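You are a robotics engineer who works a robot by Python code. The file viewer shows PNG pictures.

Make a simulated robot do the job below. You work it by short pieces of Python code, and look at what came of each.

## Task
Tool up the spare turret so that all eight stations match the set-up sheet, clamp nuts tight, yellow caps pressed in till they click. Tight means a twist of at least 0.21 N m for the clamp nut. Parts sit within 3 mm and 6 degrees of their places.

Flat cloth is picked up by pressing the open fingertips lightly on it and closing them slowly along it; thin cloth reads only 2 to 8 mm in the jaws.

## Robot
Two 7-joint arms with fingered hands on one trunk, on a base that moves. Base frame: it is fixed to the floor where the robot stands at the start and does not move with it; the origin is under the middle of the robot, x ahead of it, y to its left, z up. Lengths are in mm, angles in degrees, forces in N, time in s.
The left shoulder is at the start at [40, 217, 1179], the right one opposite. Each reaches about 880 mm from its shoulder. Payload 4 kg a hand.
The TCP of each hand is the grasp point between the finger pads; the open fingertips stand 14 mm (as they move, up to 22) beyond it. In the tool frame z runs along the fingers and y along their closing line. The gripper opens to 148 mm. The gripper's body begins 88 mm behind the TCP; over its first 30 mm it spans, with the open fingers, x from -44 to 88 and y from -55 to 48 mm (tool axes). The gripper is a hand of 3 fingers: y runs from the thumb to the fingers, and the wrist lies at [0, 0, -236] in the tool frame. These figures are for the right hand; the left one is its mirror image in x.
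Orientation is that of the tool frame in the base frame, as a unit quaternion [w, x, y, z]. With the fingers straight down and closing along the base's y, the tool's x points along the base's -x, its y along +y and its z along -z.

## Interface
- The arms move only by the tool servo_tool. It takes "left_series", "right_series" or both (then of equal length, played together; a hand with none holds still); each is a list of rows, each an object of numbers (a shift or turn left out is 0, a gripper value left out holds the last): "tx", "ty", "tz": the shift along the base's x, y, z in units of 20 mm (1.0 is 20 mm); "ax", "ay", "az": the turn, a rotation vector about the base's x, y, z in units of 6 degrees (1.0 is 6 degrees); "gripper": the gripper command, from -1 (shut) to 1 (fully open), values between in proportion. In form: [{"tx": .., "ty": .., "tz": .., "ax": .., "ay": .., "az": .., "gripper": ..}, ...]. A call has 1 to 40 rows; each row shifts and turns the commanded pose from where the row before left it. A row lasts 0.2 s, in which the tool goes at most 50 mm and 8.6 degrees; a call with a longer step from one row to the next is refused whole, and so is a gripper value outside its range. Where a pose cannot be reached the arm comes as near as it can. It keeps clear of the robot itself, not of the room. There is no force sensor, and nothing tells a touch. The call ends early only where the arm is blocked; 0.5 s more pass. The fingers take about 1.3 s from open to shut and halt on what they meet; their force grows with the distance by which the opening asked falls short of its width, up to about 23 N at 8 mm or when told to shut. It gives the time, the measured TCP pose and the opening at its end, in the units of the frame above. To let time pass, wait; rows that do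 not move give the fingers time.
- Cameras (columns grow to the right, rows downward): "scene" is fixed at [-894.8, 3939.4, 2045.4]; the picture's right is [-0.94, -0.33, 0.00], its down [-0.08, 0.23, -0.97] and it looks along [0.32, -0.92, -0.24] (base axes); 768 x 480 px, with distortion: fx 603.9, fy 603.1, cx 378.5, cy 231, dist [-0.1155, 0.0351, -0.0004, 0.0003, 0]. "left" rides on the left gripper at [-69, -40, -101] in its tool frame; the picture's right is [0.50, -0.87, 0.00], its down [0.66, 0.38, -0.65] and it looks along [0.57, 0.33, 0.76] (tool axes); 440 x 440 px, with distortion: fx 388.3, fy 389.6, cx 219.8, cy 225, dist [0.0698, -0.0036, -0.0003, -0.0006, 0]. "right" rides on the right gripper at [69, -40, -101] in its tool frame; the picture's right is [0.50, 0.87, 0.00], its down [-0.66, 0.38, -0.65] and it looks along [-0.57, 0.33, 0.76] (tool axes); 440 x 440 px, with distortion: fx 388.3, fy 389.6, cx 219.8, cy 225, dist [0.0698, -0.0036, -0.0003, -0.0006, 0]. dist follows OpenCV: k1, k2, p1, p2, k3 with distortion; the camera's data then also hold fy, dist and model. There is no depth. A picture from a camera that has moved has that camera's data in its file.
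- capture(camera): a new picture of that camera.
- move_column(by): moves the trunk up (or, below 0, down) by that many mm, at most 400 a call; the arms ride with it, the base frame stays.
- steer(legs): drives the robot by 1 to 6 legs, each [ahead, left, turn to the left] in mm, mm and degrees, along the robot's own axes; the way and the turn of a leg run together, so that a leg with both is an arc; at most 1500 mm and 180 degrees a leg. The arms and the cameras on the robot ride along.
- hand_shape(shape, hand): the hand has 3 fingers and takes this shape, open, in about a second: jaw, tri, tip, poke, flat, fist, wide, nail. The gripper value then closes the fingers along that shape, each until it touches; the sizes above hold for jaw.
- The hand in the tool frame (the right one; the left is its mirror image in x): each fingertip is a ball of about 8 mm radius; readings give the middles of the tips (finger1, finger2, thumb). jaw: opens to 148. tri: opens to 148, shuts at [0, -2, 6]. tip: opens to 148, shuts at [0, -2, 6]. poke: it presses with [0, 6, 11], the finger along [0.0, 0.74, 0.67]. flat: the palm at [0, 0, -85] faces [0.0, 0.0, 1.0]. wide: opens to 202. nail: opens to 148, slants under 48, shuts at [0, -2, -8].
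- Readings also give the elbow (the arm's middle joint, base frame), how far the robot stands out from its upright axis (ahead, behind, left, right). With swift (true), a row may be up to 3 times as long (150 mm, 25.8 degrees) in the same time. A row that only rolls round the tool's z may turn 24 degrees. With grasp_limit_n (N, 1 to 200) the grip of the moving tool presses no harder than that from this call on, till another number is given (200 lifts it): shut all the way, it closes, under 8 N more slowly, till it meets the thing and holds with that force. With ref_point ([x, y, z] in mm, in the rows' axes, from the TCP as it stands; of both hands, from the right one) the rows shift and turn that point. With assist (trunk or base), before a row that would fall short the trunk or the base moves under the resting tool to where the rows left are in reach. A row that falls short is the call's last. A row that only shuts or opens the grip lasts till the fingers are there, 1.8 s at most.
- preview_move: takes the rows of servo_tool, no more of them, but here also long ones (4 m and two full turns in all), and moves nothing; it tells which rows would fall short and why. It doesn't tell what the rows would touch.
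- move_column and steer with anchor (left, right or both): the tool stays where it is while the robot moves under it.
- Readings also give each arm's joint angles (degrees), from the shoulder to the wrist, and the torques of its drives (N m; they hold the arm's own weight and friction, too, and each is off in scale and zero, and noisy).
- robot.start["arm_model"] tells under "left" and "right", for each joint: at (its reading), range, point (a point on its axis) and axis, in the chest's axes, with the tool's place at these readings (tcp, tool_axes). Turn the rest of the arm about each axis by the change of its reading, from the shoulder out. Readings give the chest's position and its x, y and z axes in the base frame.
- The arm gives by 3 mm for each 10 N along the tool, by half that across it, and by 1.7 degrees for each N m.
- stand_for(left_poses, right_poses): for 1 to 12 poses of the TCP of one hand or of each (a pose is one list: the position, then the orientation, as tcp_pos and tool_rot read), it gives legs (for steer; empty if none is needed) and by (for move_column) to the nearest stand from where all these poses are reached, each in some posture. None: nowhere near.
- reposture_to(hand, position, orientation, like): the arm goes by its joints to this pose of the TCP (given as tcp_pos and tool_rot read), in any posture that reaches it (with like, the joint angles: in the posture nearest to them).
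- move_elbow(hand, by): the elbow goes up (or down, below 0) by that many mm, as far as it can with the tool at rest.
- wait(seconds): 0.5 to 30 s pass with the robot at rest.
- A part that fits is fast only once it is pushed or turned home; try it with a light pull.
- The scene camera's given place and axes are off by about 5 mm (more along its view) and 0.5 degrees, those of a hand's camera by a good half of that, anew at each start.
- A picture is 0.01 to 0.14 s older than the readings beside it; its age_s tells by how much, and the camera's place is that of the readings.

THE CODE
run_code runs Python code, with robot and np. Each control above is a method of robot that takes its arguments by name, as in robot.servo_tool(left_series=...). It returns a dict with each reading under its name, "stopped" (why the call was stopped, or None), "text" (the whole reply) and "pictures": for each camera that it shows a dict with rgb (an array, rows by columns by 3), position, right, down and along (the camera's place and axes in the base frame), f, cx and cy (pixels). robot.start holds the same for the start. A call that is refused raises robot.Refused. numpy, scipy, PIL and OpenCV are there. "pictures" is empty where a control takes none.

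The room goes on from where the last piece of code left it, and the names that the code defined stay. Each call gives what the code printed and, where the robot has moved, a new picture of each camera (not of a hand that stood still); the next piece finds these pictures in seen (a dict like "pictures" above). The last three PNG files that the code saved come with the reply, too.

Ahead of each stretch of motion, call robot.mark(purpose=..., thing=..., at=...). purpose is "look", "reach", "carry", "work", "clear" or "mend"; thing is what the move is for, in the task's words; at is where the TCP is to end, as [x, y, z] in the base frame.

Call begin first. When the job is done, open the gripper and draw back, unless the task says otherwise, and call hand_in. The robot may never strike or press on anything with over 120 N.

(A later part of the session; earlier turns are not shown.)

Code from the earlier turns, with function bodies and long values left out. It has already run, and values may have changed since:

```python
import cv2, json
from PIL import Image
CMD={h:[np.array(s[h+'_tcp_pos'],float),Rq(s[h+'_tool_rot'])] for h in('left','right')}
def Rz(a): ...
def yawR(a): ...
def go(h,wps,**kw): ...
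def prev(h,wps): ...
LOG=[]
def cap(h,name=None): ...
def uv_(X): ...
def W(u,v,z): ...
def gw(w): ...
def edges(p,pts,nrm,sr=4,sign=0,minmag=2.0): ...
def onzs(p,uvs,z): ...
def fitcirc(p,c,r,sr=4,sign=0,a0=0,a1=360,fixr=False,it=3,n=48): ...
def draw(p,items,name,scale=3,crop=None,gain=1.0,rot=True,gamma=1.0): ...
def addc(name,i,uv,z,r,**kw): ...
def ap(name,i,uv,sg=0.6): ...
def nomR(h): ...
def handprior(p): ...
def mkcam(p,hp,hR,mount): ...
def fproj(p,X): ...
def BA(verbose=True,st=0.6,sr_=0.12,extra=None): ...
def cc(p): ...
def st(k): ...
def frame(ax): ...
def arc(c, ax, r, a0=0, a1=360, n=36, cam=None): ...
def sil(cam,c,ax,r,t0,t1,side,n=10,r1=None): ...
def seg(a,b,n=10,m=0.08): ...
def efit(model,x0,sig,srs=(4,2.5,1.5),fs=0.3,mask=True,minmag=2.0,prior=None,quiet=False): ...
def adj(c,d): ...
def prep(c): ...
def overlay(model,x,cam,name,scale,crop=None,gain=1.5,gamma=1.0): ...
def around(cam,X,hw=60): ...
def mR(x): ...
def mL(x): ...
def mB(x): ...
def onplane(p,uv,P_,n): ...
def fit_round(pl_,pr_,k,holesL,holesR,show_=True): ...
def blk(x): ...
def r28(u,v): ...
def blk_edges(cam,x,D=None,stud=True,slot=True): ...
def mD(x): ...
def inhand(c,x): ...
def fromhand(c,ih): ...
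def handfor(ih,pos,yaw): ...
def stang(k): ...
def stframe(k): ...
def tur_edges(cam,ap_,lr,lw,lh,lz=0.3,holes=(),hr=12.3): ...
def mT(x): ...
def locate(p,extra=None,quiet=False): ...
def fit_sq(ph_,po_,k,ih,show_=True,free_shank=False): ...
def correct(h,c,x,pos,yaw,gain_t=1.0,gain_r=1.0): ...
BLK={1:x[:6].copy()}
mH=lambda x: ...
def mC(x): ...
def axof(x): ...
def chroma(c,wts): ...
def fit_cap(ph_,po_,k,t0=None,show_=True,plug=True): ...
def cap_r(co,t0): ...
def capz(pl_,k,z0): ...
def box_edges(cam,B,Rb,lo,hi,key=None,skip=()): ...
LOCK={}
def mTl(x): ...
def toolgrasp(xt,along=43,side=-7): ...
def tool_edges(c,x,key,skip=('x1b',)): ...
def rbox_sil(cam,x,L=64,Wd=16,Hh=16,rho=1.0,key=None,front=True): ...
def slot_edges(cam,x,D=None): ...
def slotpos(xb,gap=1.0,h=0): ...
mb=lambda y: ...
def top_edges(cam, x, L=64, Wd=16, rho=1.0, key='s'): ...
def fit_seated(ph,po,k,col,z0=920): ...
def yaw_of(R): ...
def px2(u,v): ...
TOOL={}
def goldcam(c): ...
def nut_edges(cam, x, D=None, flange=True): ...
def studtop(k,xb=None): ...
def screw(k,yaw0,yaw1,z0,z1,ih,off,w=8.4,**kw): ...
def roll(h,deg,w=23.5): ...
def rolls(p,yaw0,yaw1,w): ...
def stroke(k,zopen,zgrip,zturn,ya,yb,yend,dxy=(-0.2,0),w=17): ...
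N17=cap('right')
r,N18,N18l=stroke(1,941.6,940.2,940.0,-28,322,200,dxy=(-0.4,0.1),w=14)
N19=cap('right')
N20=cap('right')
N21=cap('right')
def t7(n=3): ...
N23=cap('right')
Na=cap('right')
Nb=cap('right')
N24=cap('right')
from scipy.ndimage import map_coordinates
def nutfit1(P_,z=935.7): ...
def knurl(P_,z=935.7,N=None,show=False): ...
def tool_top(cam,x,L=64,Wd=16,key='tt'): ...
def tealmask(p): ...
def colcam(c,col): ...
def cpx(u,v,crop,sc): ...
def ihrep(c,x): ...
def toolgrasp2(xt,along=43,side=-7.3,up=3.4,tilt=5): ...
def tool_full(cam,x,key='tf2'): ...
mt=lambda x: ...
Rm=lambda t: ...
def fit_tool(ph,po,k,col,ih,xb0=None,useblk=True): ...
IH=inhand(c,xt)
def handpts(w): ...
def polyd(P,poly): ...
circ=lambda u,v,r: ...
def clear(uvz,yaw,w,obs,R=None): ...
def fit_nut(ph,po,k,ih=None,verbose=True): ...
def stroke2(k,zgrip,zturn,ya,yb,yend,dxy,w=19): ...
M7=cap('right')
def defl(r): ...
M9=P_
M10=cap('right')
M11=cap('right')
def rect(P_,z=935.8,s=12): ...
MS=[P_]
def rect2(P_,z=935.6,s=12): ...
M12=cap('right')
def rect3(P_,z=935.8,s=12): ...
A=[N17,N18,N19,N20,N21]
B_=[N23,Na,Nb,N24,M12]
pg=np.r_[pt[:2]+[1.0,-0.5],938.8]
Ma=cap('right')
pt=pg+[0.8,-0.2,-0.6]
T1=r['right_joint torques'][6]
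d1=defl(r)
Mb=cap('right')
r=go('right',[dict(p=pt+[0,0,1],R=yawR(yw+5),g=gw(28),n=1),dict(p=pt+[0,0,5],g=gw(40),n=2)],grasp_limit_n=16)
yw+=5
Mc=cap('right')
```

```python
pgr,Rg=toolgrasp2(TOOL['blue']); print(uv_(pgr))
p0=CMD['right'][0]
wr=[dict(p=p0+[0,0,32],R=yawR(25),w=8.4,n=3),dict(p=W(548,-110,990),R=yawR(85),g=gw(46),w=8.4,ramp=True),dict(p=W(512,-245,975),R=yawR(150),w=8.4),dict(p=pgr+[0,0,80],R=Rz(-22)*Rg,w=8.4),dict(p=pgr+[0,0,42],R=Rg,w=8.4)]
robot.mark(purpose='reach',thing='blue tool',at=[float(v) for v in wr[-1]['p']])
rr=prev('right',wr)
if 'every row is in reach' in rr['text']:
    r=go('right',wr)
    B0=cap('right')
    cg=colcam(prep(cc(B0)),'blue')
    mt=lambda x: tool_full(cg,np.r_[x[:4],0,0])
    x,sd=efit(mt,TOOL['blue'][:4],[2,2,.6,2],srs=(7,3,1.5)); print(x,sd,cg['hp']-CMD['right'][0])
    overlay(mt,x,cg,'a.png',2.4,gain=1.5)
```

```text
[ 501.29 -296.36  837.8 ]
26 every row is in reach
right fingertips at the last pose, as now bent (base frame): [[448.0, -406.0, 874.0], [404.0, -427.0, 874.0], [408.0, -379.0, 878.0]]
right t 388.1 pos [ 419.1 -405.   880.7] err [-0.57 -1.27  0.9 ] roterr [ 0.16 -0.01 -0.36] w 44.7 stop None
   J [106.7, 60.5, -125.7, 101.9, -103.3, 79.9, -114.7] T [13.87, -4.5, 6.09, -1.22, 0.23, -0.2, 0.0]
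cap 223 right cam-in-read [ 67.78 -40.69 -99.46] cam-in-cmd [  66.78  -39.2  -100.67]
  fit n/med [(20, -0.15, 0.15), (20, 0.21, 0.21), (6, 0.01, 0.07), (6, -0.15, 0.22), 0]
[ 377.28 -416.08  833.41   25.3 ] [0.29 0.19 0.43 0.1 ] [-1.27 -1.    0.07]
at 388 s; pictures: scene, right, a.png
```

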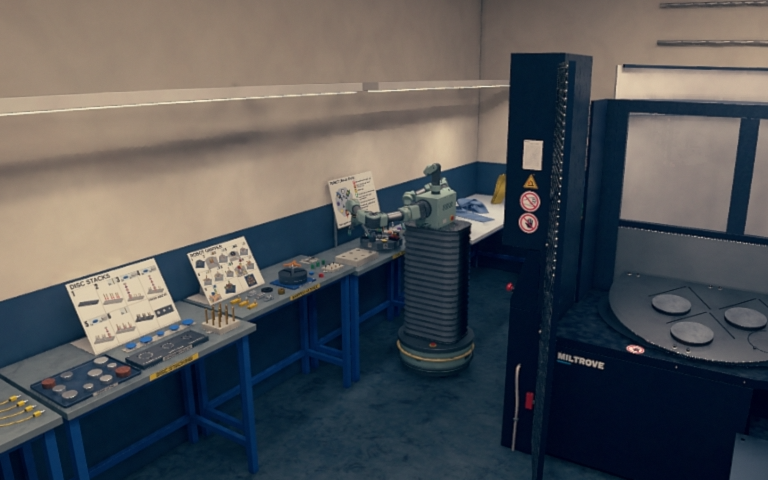

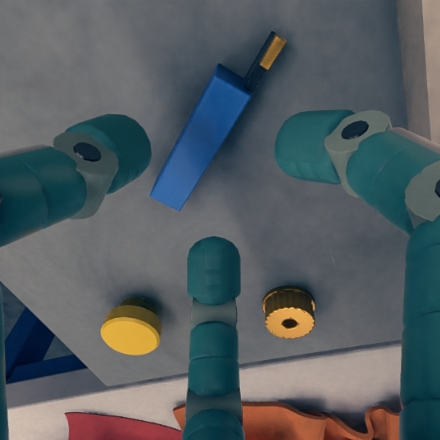

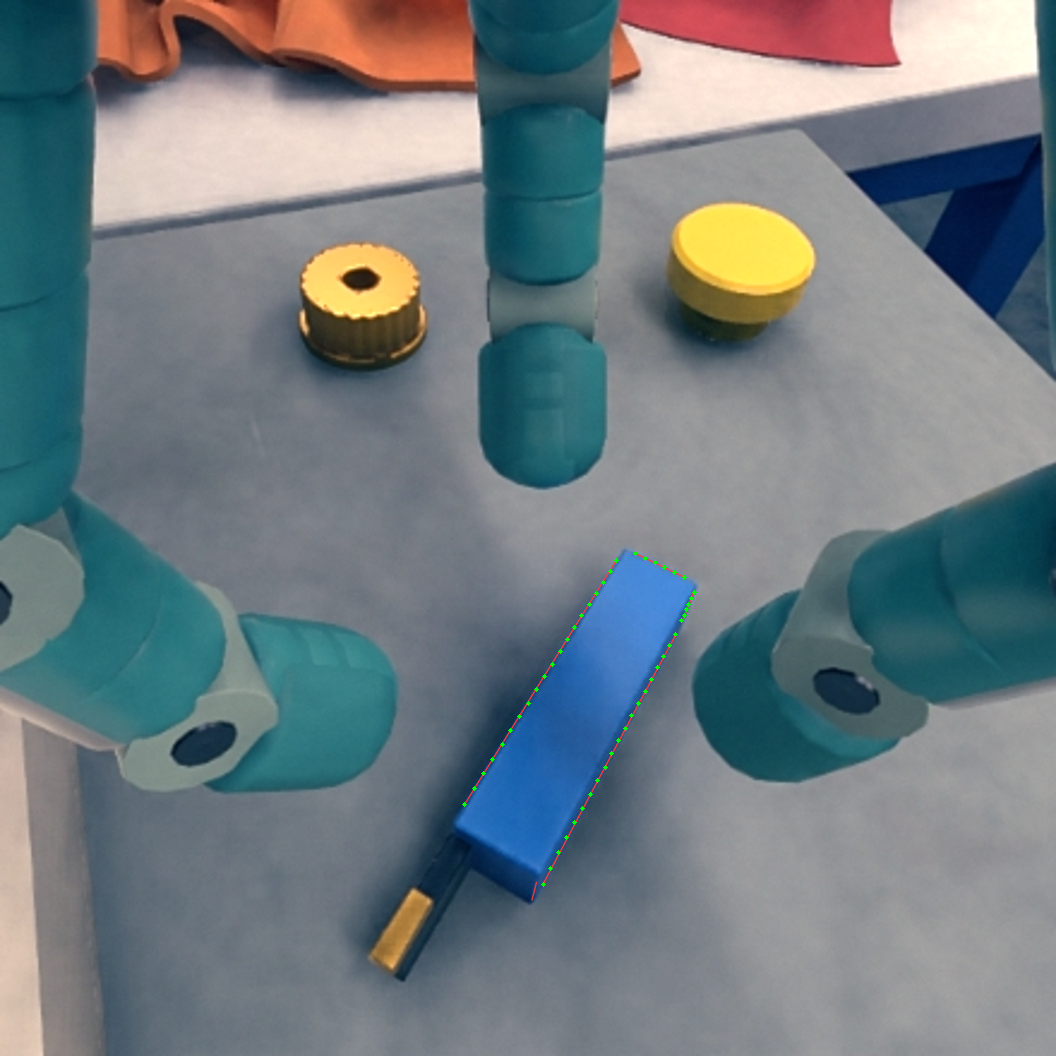

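```python
def tool_full(cam,x,key='tf2'):
    LOCK[(id(cam['rgb']),key)]=[(False,True),(False,True),(False,True)]
    B=blk(x); d=.3
    out=rbox_sil(cam,x,key=key,front=False)
    out+=[(cam,B(seg([64-d,-1,-16+d],[64-d,7,-16+d],7,.05)))]
    return out
mt=lambda x: tool_full(cg,np.r_[x[:4],0,0])
x,sd=efit(mt,x,[2,2,.6,2],srs=(3,1.5)); print(x,sd)
TOOL['blue']=np.r_[x[:2],834.2,x[3],0,0]
pg,Rg=toolgrasp2(TOOL['blue'],along=42)
p=pg-np.array([-0.6,-0.8,0.6])+[0,0,1.0]
r=go('right',[dict(p=p+[0,0,10],R=Rg,g=gw(42),v=18),dict(p=p,n=2)])
B1=cap('right')
cg=colcam(prep(cc(B1)),'blue')
x,sd=efit(mt,TOOL['blue'][:4],[2,2,.7,2],srs=(6,3,1.5)); print(x,sd,cg['hp']-CMD['right'][0]); ihrep(cg,np.r_[x,0,0])
print('TCP in tool frame',Rz(x[3]).inv().apply(cg['hp']-x[:3]),r['right_fingertips'])
overlay(mt,x,cg,'a.png',3.5,(70,30,370,310),gain=1.8)
```

```text
fit n/med [(20, -0.12, 0.12), (20, 0.17, 0.17), (6, -0.68, 0.68), (6, -0.1, 0.17), (7, 0.18, 0.18)]
[ 377.65 -415.88  833.43   25.29] [0.12 0.1  0.37 0.1 ]
right t 389.4 pos [ 420.3 -403.9  839.7] err [ 0.96 -0.16  1.7 ] roterr [ 0.16 -0.01 -0.45] w 41.4 stop None
   J [100.5, 59.4, -125.3, 100.0, -104.1, 74.4, -112.6] T [14.42, -3.04, 5.67, -1.23, 0.21, -0.2, -0.02]
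cap 224 right cam-in-read [ 67.   -39.61 -98.15] cam-in-cmd [  67.9   -38.44 -100.13]
  fit n/med [(20, -0.1, 0.1), (20, 0.05, 0.06), (6, -0.12, 0.12), (6, -0.28, 0.28), (7, 0.05, 0.05)]
[ 378.87 -415.5   834.02   25.26] [0.08 0.07 0.16 0.08] [ 0.07 -0.57  0.23]
in hand [-41.5   -6.48   4.75] roll,pitch,yaw [-5.18  0.11  0.41]
TCP in tool frame [41.44 -7.19  4.21] [[23.2, 13.9, 5.8], [-25.3, 14.2, 6.0], [0.2, -28.4, 5.9]]
at 389 s; pictures: scene, right, a.png
```

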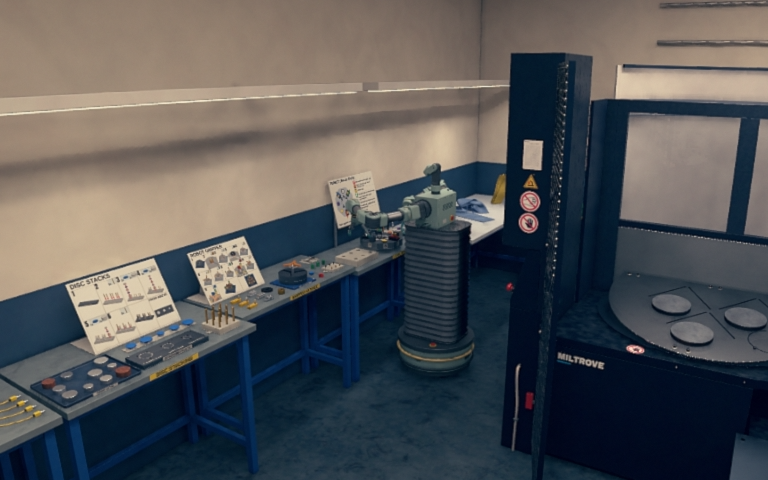

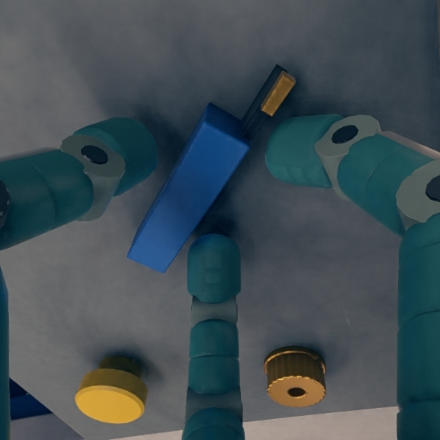

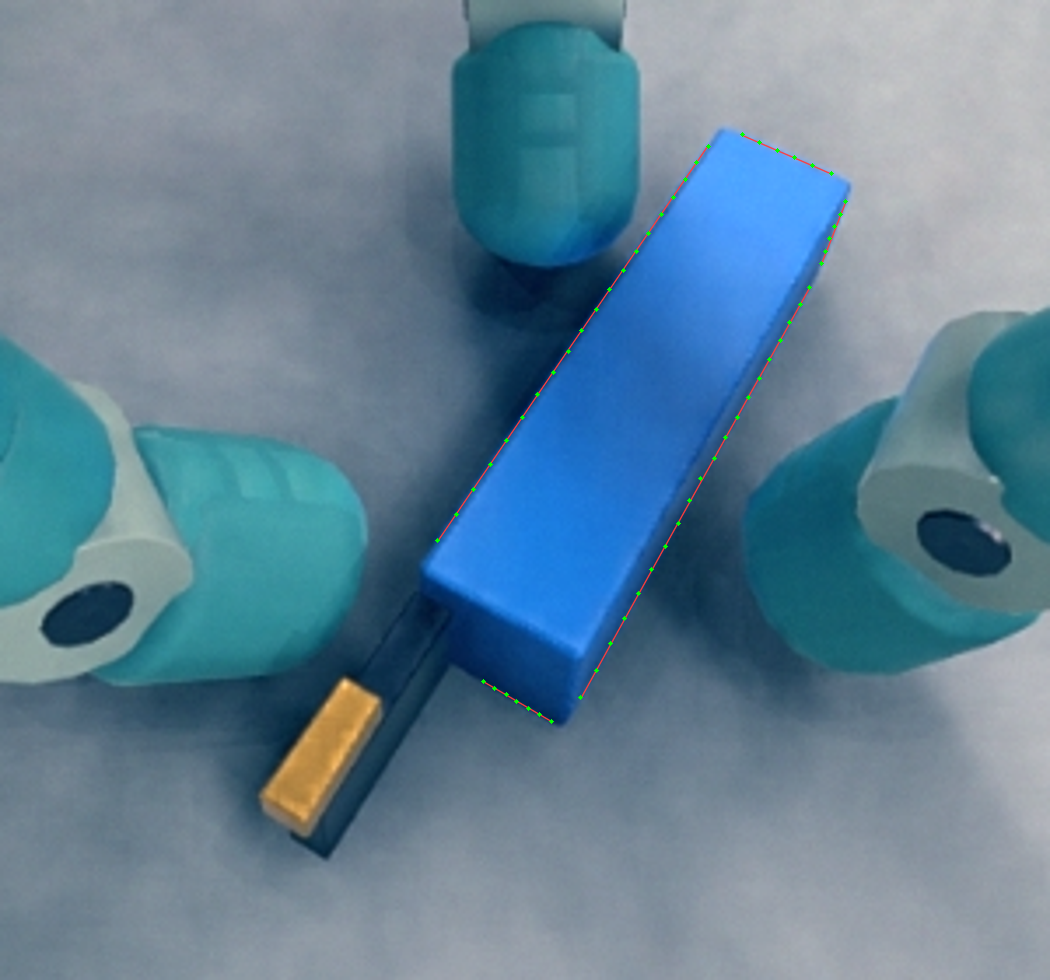

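```python
p=CMD['right'][0]+Rz(x[3]).apply([0.6,-0.1,-1.0]); xb0=np.r_[x,0,0]
r=go('right',[dict(p=p,n=1),dict(p=p,g=-1,n=1),dict(p=p,n=3)],grasp_limit_n=11)
print(r['right_fingertips'])
robot.mark(purpose='carry',thing='blue tool to station 6',at=[float(v) for v in p+[0,0,60]])
r=go('right',[dict(p=p+[0,0,10],n=2),dict(p=p+[0,0,62],v=26)])
B2=cap('right'); print(r['right_fingertips'])
cg=colcam(prep(cc(B2)),'blue'); mt=lambda x: tool_full(cg,x)
ih0=(np.array([-42,-7.3,4.5]),IH[1])
x,sd=efit(mt,fromhand(cg,ih0),[2,2,1,2,4,4],srs=(7,3,1.5)); print(x,sd); IH=ihrep(cg,x)
overlay(mt,x,cg,'a.png',3.5,(70,30,370,310),gain=1.8)
```

```text
right t 391.5 pos [ 419.  -404.   837.1] err [-0.93 -0.42  0.1 ] roterr [ 0.16 -0.01 -0.45] w 18.2 stop None
   J [100.3, 59.4, -125.3, 100.1, -104.3, 74.1, -112.4] T [14.95, -2.88, 5.67, -0.73, 0.17, -0.16, -0.03]
[[7.4, 6.0, 2.6], [-5.8, 5.5, 4.9], [0.5, -21.3, 5.6]]
right t 392.9 pos [ 419.6 -402.7  901.4] err [-0.33  0.88  2.4 ] roterr [ 0.3  -0.1  -0.45] w 17.8 stop None
   J [108.7, 60.9, -124.6, 102.6, -103.4, 83.3, -115.8] T [15.52, -4.58, 6.19, -1.53, 0.35, 0.0, -0.09]
cap 225 right cam-in-read [  66.95  -39.57 -100.46] cam-in-cmd [  66.87  -39.79 -103.22]
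[[8.1, 4.9, 4.5], [-5.0, 5.2, 3.6], [0.5, -21.3, 5.6]]
  fit n/med [(8, -0.08, 0.09), (13, -0.05, 0.14), (6, -0.05, 0.05), (6, -0.15, 0.15), (7, 0.04, 0.09)]
[ 378.2  -412.64  898.29   24.96    0.23    0.93] [0.19 0.22 0.28 0.18 0.42 1.37]
in hand [-40.84  -8.4    3.36] roll,pitch,yaw [-4.62  1.01  0.02]
at 393 s; pictures: scene, right, a.png
```

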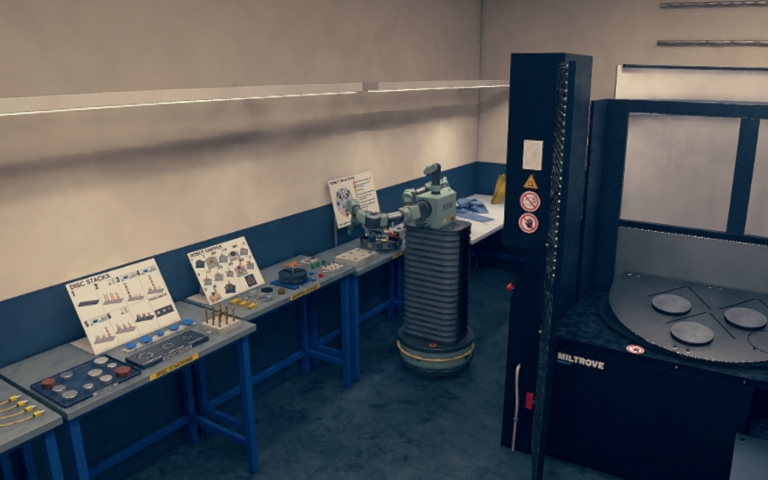

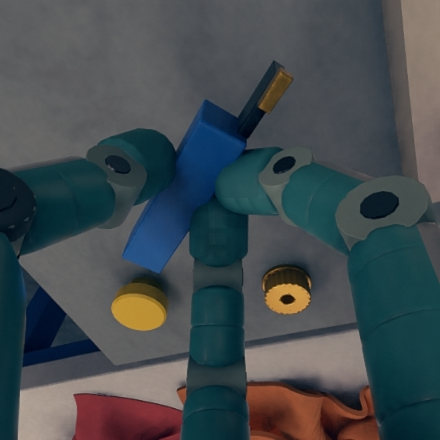

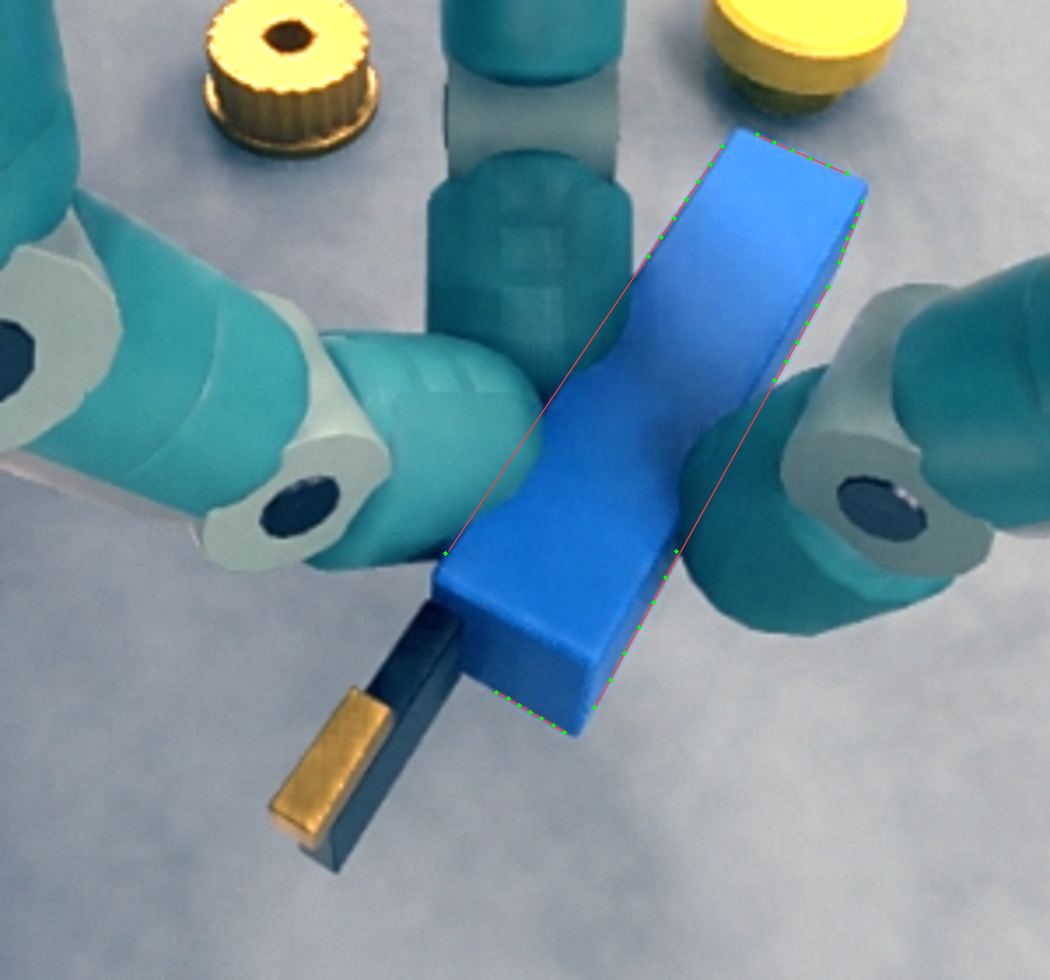

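```python
ph,Rh=handfor(IH,slotpos(BLK[6],3.5,9),BLK[6][3]); ph=ph-[0.3,0.3,0.5]; p0,R0=CMD['right']
wr=[dict(p=W(508,-255,955),R=R0,v=40),dict(p=W(530,-140,985),R=Rh,v=45),dict(p=W(590,110,985),v=45),dict(p=ph+[0,0,22],v=30),dict(p=ph,n=2)]
robot.mark(purpose='carry',thing='blue tool into the square block at station 6',at=[float(v) for v in ph])
rr=prev('right',wr)
if 'every row is in reach' in rr['text']:
    r=go('right',wr)
    B3=cap('right');B3l=cap('left')
    c,xt,xb=fit_tool(B3,B3l,6,'blue',IH)
    m,y,ch,co=fit_tool.last
    overlay(m,y,ch,'a.png',3.5,(70,20,370,320),gain=2.0,gamma=.7)
    overlay(m,y,co,'b.png',8,around(co,BLK[6][:3]+[0,0,10],60),gain=2,gamma=.75)
```

```text
15 every row is in reach
right fingertips at the last pose, as now bent (base frame): [[646.0, 8.0, 938.0], [634.0, 1.0, 938.0], [625.0, 26.0, 938.0]]
right t 397.3 pos [636.4   5.8 942.1] err [ 0.13 -2.68  1.37] roterr [ 0.1  -0.01 -0.48] w 17.3 stop None
   J [99.5, -5.9, -111.4, 54.7, -91.2, 90.1, -105.3] T [23.07, 1.17, 4.68, -2.48, 0.19, -0.21, 0.0]
cap 226 right cam-in-read [ 67.7  -43.13 -99.56] cam-in-cmd [  66.62  -40.22 -101.31]
cap 227 left cam-in-read [ -69.12  -40.07 -102.12] cam-in-cmd [ -70.99  -40.8  -101.5 ]
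  fit n/med [(5, 0.28, 0.28), (13, -0.11, 0.16), (3, -0.08, 0.08), (4, -0.09, 0.09), (3, 0.78, 0.78), (6, 0.02, 0.02), (1, 1.08, 1.08), 0, 0, (2, 0.38, 0.38), (8, -0.09, 0.12), (12, 0.01, 0.13), (6, -0.06, 0.11), (6, -0.54, 0.54), (7, 0.06, 0.06), (5, 0.6, 0.63), (14, -0.35, 0.35), (10, 0.15, 0.2), (14, -0.06, 0.06), (6, 0.07, 0.08), (6, -0.07, 0.12), (6, -0.59, 0.59), (6, -0.19, 0.2), (8, 0.1, 0.11), (2, -0.49, 0.49), (7, -0.04, 0.13), (14, -0.01, 0.2), (6, -0.13, 0.13), (6, 0.09, 0.12)]
camadj [-1.39  0.72  0.34 -0.01  0.03 -0.07] 
tool [595.16  -6.67 937.18  31.66   0.64  -1.81] sd [0.13 0.22 0.15 0.17 0.34 0.41] 
block [609.23  14.41 912.84  31.49   0.     0.  ]
in hand [-40.48  -7.26   4.49] roll,pitch,yaw [-5.06 -0.78  0.8 ]
gap to stop 1.09  side err -0.17  bottom over top 8.33  yaw err 0.17 roll -0.40 pitch(nose down+) -1.88
at 397 s; pictures: scene, right, a.png, b.png
```

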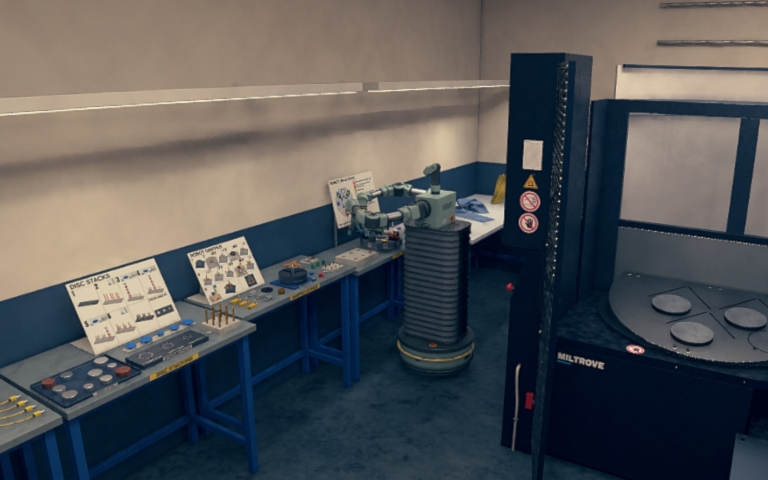

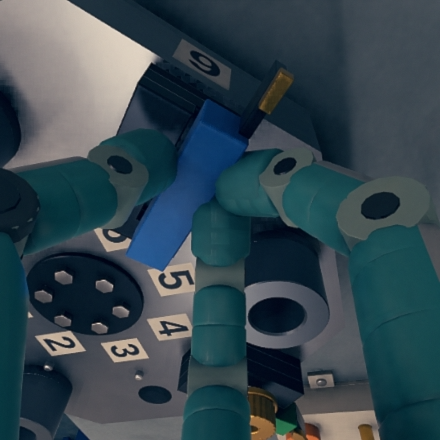

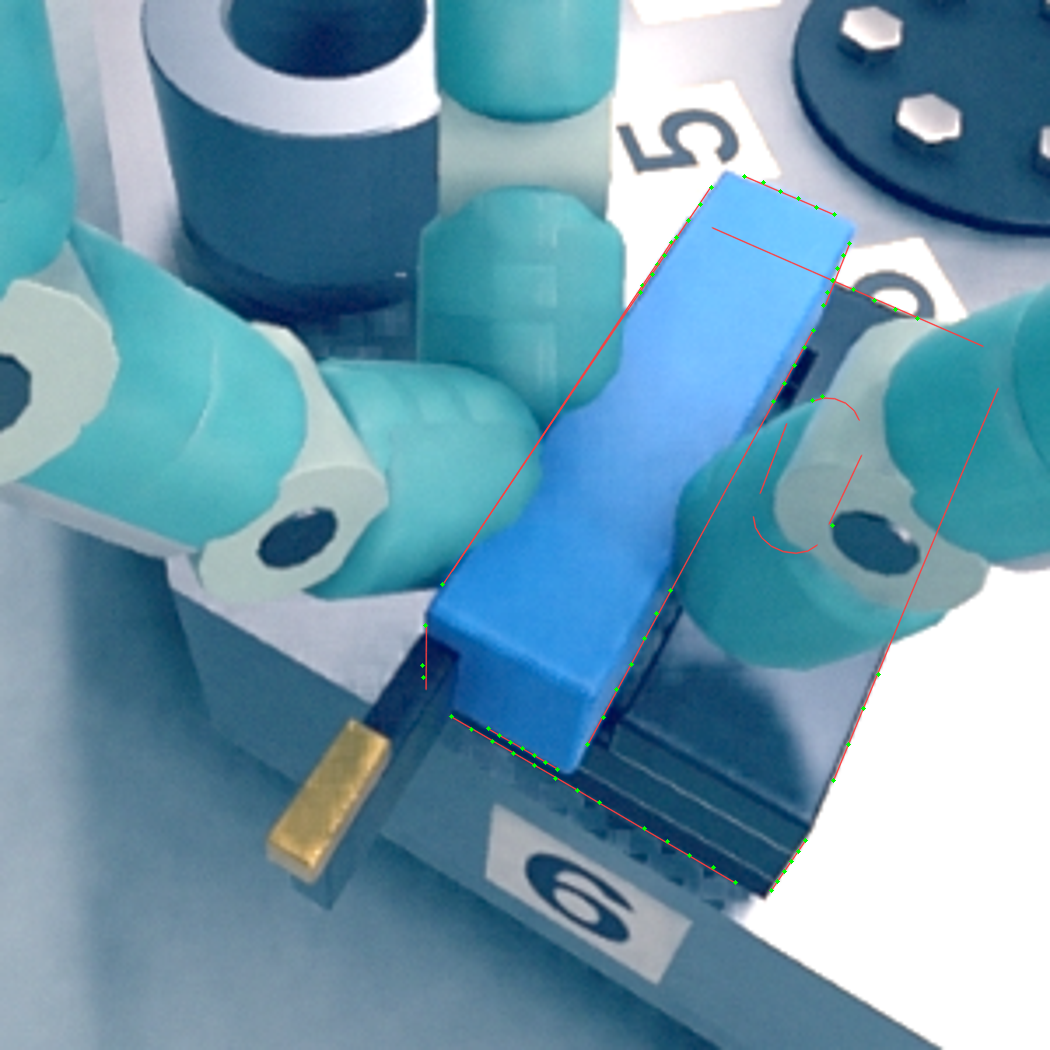

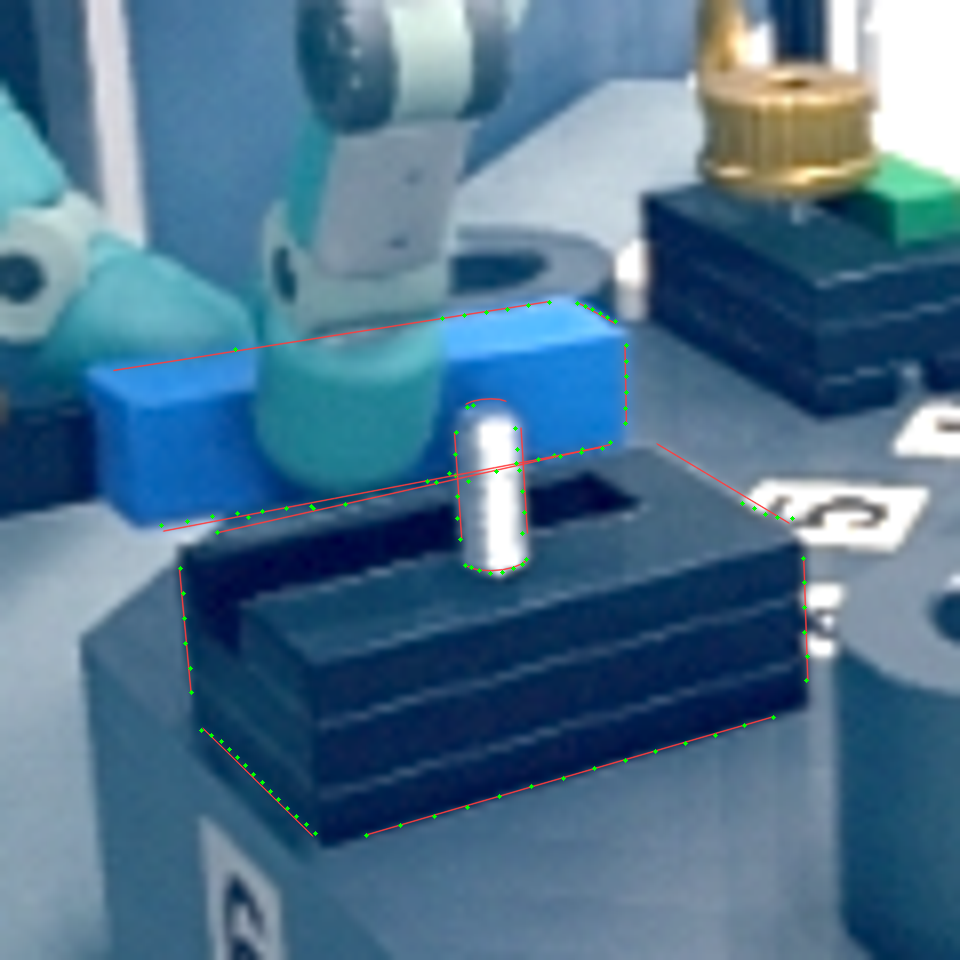

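```python
IH=inhand(c,xt)
p,R=correct('right',c,xt,slotpos(xb,1.7,1.8),xb[3],0.8,0.9)
r=go('right',[dict(p=p,R=R,n=4)])
B4=cap('right');B4l=cap('left')
c,xt,xb=fit_tool(B4,B4l,6,'blue',IH)
m,y,ch,co=fit_tool.last
overlay(m,y,ch,'a.png',3.5,(70,20,370,320),gain=2.0,gamma=.7)
overlay(m,y,co,'b.png',8,around(co,BLK[6][:3]+[0,0,10],60),gain=2,gamma=.75)
```

```text
correction [ 0.47  0.33 -7.77] [-0.57  1.63 -0.15]
right t 398.7 pos [636.6   8.3 934.9] err [-0.14 -0.51  1.95] roterr [-0.05  0.07 -0.36] w 17.3 stop None
   J [98.4, -7.8, -112.4, 50.4, -90.6, 92.4, -108.7] T [22.05, 0.29, 4.18, -3.06, 0.29, 0.03, -0.09]
cap 228 right cam-in-read [ 66.66 -39.83 -99.43] cam-in-cmd [  66.6   -39.22 -101.33]
cap 229 left cam-in-read [ -69.12  -40.07 -102.12] cam-in-cmd [ -70.99  -40.8  -101.5 ]
  fit n/med [(6, 0.37, 0.37), (8, -0.12, 0.14), (4, 0.0, 0.01), (3, -0.11, 0.11), (4, 0.52, 0.52), (6, -0.02, 0.06), (1, 0.31, 0.31), 0, (1, -0.02, 0.02), (1, 0.09, 0.09), (8, 0.08, 0.14), (10, -0.04, 0.12), (6, -0.1, 0.1), (6, -0.27, 0.28), (7, 0.05, 0.05), (9, 0.78, 0.81), (14, -0.31, 0.31), (1, -0.1, 0.1), (14, -0.01, 0.04), (6, 0.07, 0.07), (5, -0.07, 0.07), (6, -0.48, 0.48), (4, -0.18, 0.21), (8, 0.04, 0.13), (4, -0.22, 0.22), (6, -0.01, 0.15), (11, -0.05, 0.2), (6, -0.03, 0.08), (6, 0.14, 0.14)]
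camadj [-0.96 -0.28  0.03  0.01  0.   -0.04] 
tool [596.03  -6.91 930.81  31.78   0.45  -0.11] sd [0.13 0.21 0.15 0.17 0.35 0.38] 
block [609.19  14.6  912.84  31.48   0.     0.  ]
in hand [-40.46  -7.14   4.47] roll,pitch,yaw [-4.7  -1.03  0.93]
gap to stop 1.64  side err -1.02  bottom over top 1.97  yaw err 0.30 roll 0.33 pitch(nose down+) -0.33
at 399 s; pictures: scene, right, a.png, b.png
```

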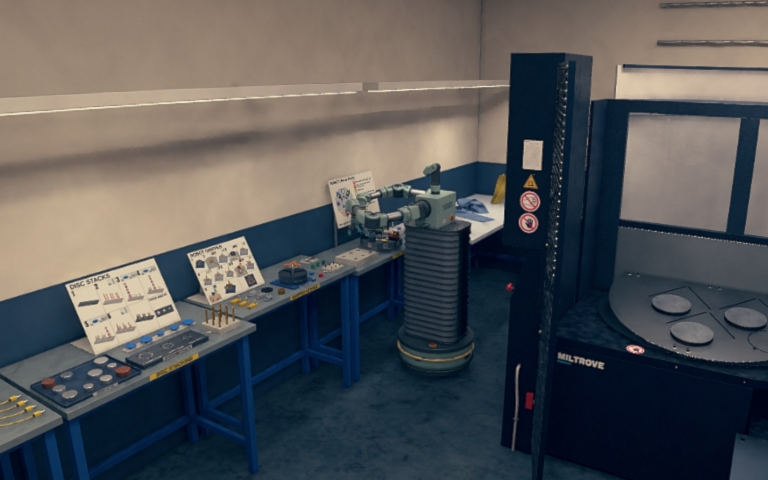

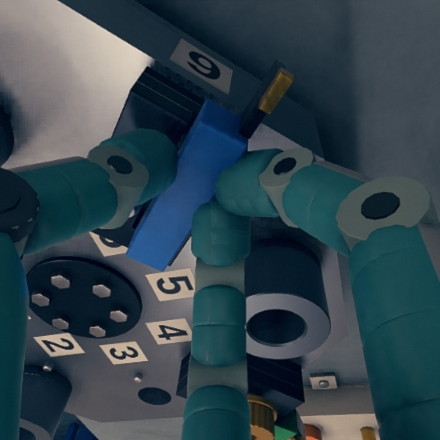

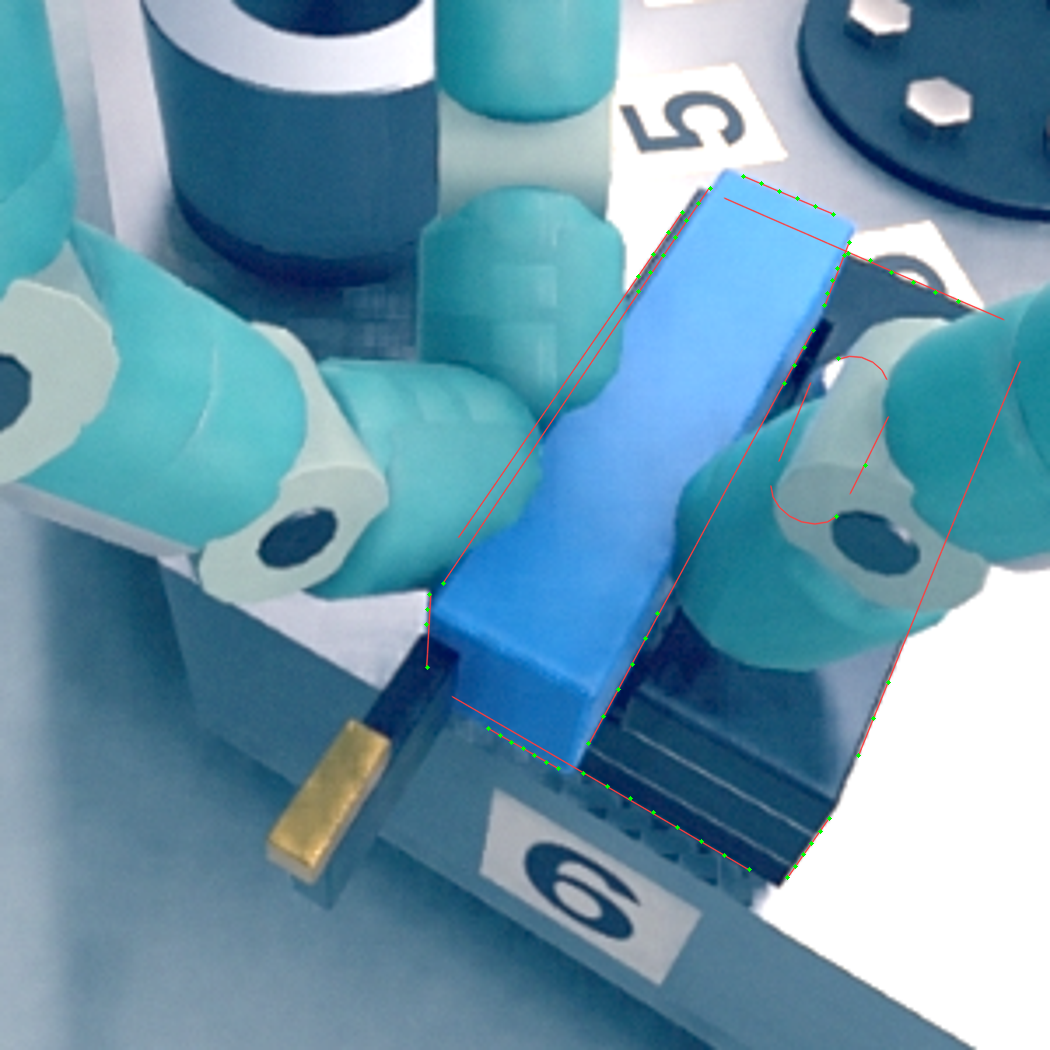

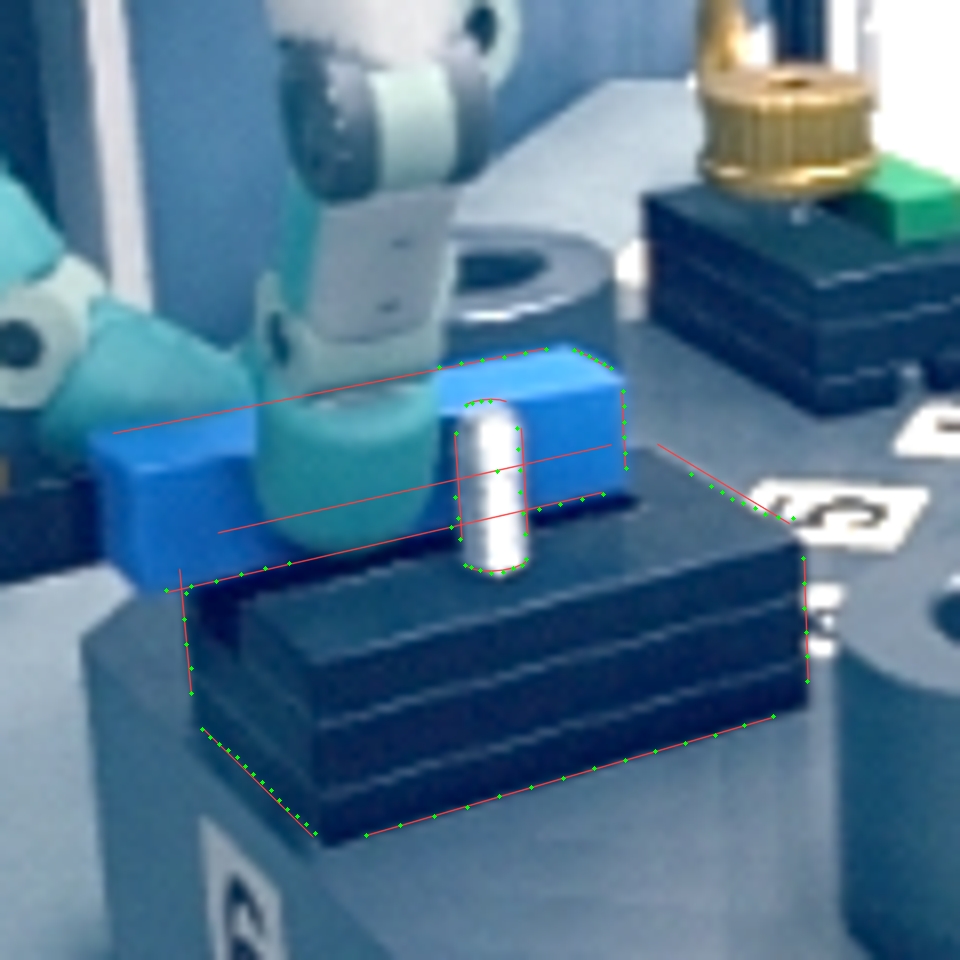

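```python
IH=inhand(c,xt)
p,R=correct('right',c,xt,slotpos(xb,1.4,1.3),xb[3],1.05,0.8)
r=go('right',[dict(p=p,R=R,n=2),dict(p=p-[0,0,4.8],n=4)])
B5=cap('right');B5l=cap('left')
Image.fromarray(np.hstack([draw(P_,[],None,2.8,(70,20,370,320),gain=1.8,gamma=.7) for P_ in (B4,B5)])).save('a.png')
Image.fromarray(np.hstack([draw(P_,[],None,7,around(co,BLK[6][:3]+[0,0,10],60),gain=2,gamma=.75) for P_ in (B4l,B5l)])).save('b.png')
cg=colcam(prep(cc(B5)),'blue'); mt=lambda x: tool_full(cg,x)
x,sd=efit(mt,fromhand(cg,IH),[1,1,.7,1,1,1],srs=(4,2,1.5)); ihrep(cg,x); print(cg['hp']-CMD['right'][0],cc(B4)['hp']-B4['cmd'][0])
```

```text
correction [-0.71  0.63 -0.82] [-0.36  0.09 -0.24]
right t 400.4 pos [636.3   8.  928.4] err [ 0.27 -1.44  1.07] roterr [ 0.41  0.02 -0.49] w 17.3 stop None
   J [97.8, -8.0, -112.5, 50.2, -90.8, 92.0, -107.9] T [22.91, 1.11, 4.39, -2.53, 0.2, -0.17, 0.01]
cap 230 right cam-in-read [ 67.11 -40.31 -99.31] cam-in-cmd [  66.49  -37.85 -101.01]
cap 231 left cam-in-read [ -69.12  -40.07 -102.12] cam-in-cmd [ -70.91  -40.76 -101.45]
  fit n/med [(8, -0.06, 0.07), (10, 0.01, 0.06), (6, -0.05, 0.05), (6, 0.02, 0.06), (7, 0.01, 0.06)]
in hand [-40.35  -7.24   3.93] roll,pitch,yaw [-5.57 -0.56  1.13]
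[-0.72 -1.75  0.29] [-1.14 -1.07  1.13]
at 400 s; pictures: scene, right, a.png, b.png
```

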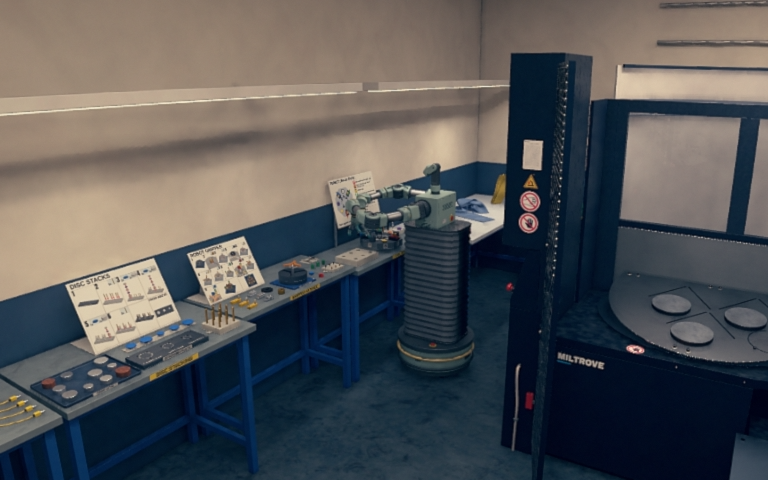

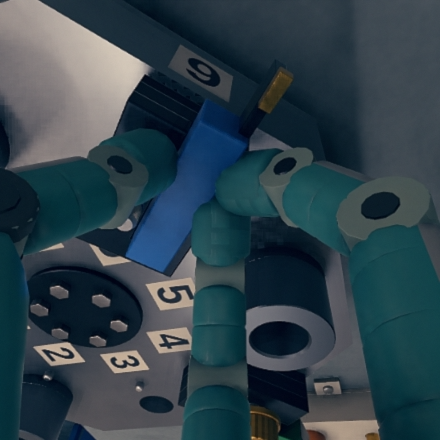

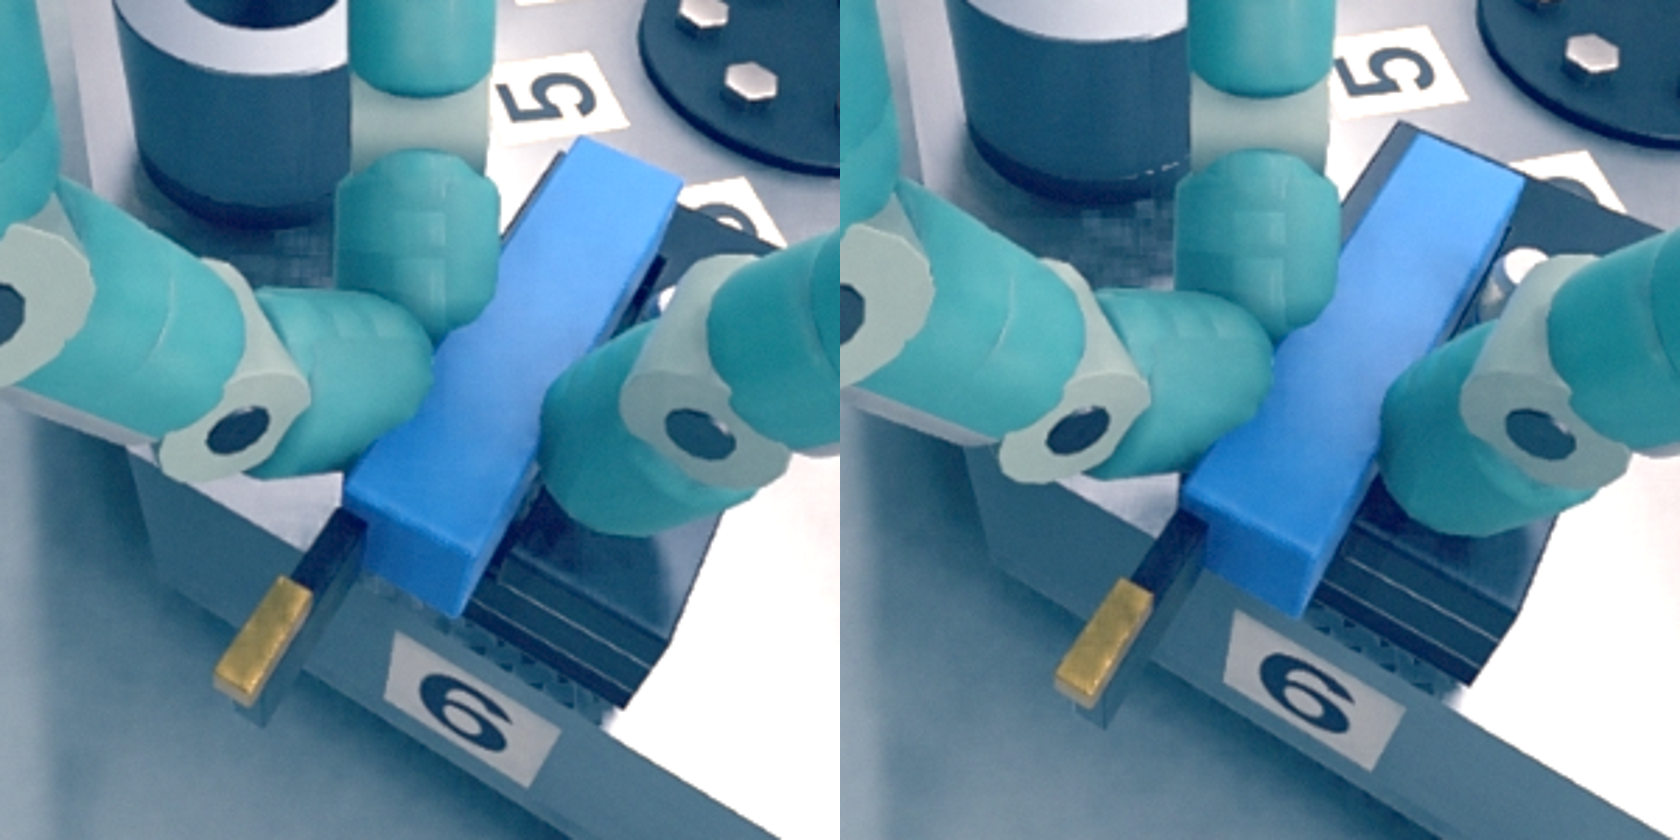

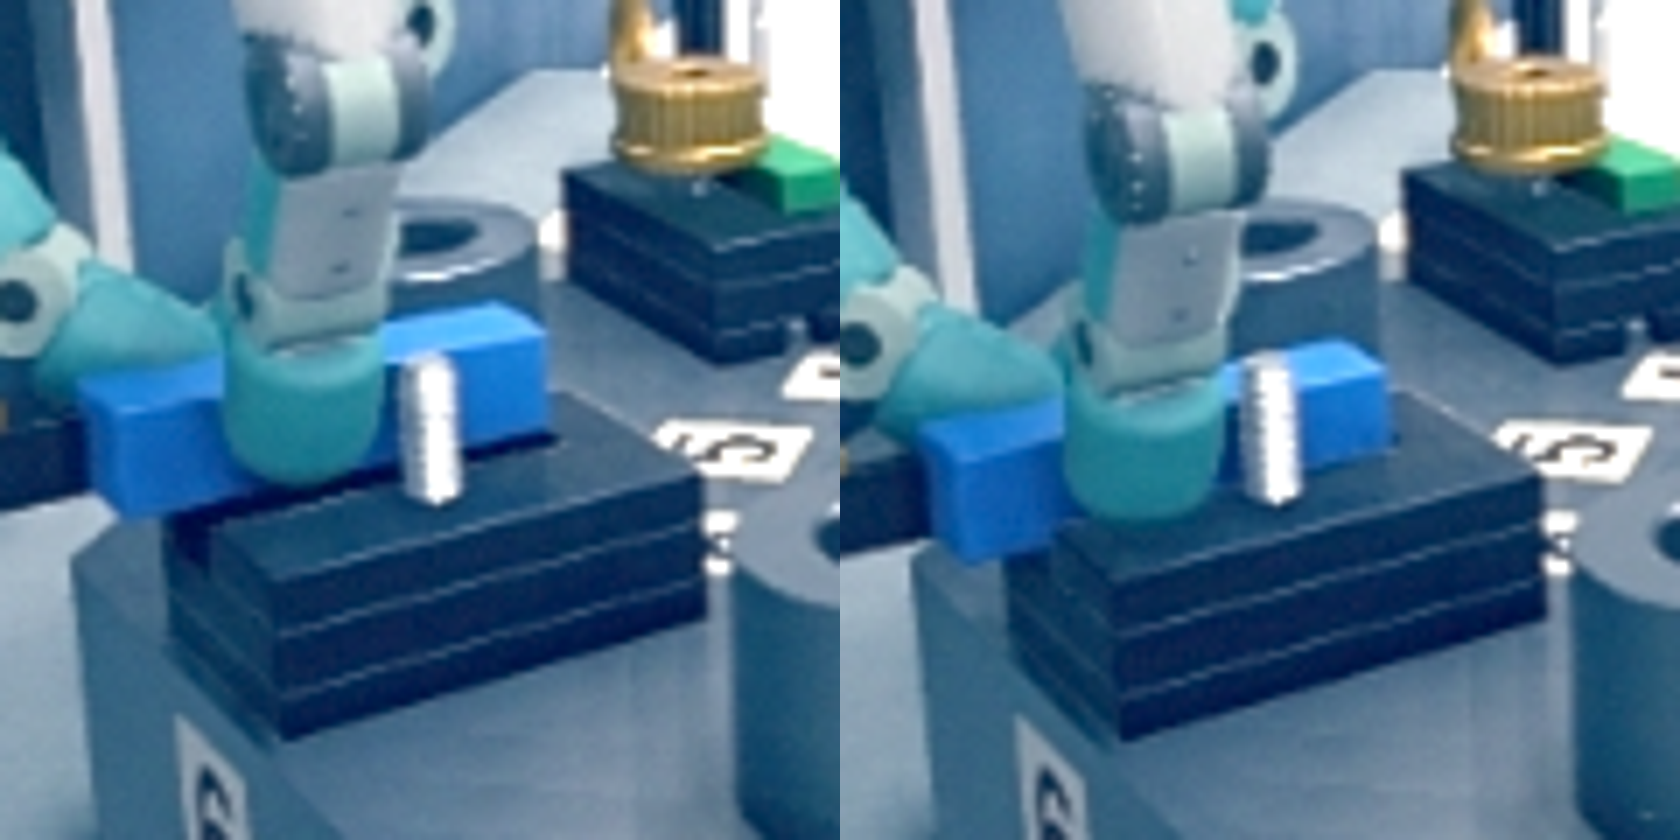

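```python
ex=Rz(xb[3]).apply([1,0,0])
p=CMD['right'][0]-2.1*ex-[0,0,0.3]
robot.mark(purpose='work',thing='blue tool against the stop',at=[float(v) for v in p])
r=go('right',[dict(p=p,n=3),dict(p=p,n=1)])
robot.mark(purpose='clear',thing='blue tool',at=[float(v) for v in p+[0,0,2]])
r=go('right',[dict(p=p,g=gw(20),n=1),dict(p=p+[0,0,2]+1.0*ex,g=gw(34),n=4)])
B6=cap('right');B6l=cap('left')
c,xt,xb=fit_seated(B6,B6l,6,'blue',920.9)
m,y,ch,co=fit_seated.last
overlay(m,y,ch,'a.png',3.5,(70,20,370,320),gain=1.8,gamma=.7)
overlay(m,y,co,'b.png',8,around(co,BLK[6][:3]+[0,0,10],60),gain=2,gamma=.75)
```

```text
right t 401.2 pos [634.7   7.3 928. ] err [ 0.46 -1.04  0.97] roterr [ 0.41  0.02 -0.49] w 17.3 stop None
   J [98.0, -7.4, -112.4, 51.5, -90.9, 91.6, -107.1] T [23.06, 0.85, 5.02, -2.03, 0.39, 0.06, -0.01]
right t 403.2 pos [635.3   7.8 930.3] err [ 0.2  -1.06  1.27] roterr [ 0.41  0.02 -0.49] w 33.7 stop None
   J [98.1, -7.6, -112.4, 51.0, -90.8, 92.0, -107.6] T [21.57, 0.34, 3.91, -2.78, 0.27, -0.02, -0.09]
cap 232 right cam-in-read [  66.74  -39.78 -100.26] cam-in-cmd [  66.25  -37.7  -102.12]
cap 233 left cam-in-read [ -69.08  -40.05 -102.21] cam-in-cmd [ -70.91  -40.65 -101.53]
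  fit n/med [(14, 0.03, 0.14), (9, -0.21, 0.21), (10, -0.16, 0.16), (2, -0.08, 0.08), (6, 0.28, 0.28), (6, -0.1, 0.1), 0, (5, -0.56, 0.56), 0, (6, -0.12, 0.18), (20, 0.03, 0.07), (6, 0.01, 0.06), (3, 0.09, 0.09), (9, 0.72, 0.72), (9, -0.56, 0.57), (1, 0.73, 0.73), (14, -0.03, 0.06), (6, -0.08, 0.08), (3, -0.4, 0.42), (5, -0.41, 0.41), 0, (6, 0.1, 0.13), (2, -0.46, 0.46), (8, 0.02, 0.06), (6, 0.01, 0.02), (3, 0.07, 0.07)]
camadj [-0.89  0.37  0.8   0.   -0.05 -0.04] 
tool [593.79  -6.87 920.45  31.62   0.03   0.3 ] sd [0.21 0.28 0.25 0.2  0.84 0.52] 
block [609.32  14.72 912.84  31.69   0.     0.  ]
gap to stop -0.45  side err 0.24  top over top 7.61  yaw err -0.06 roll 0.19 pitch(nose down+) 0.24
at 403 s; pictures: scene, right, a.png, b.png
```

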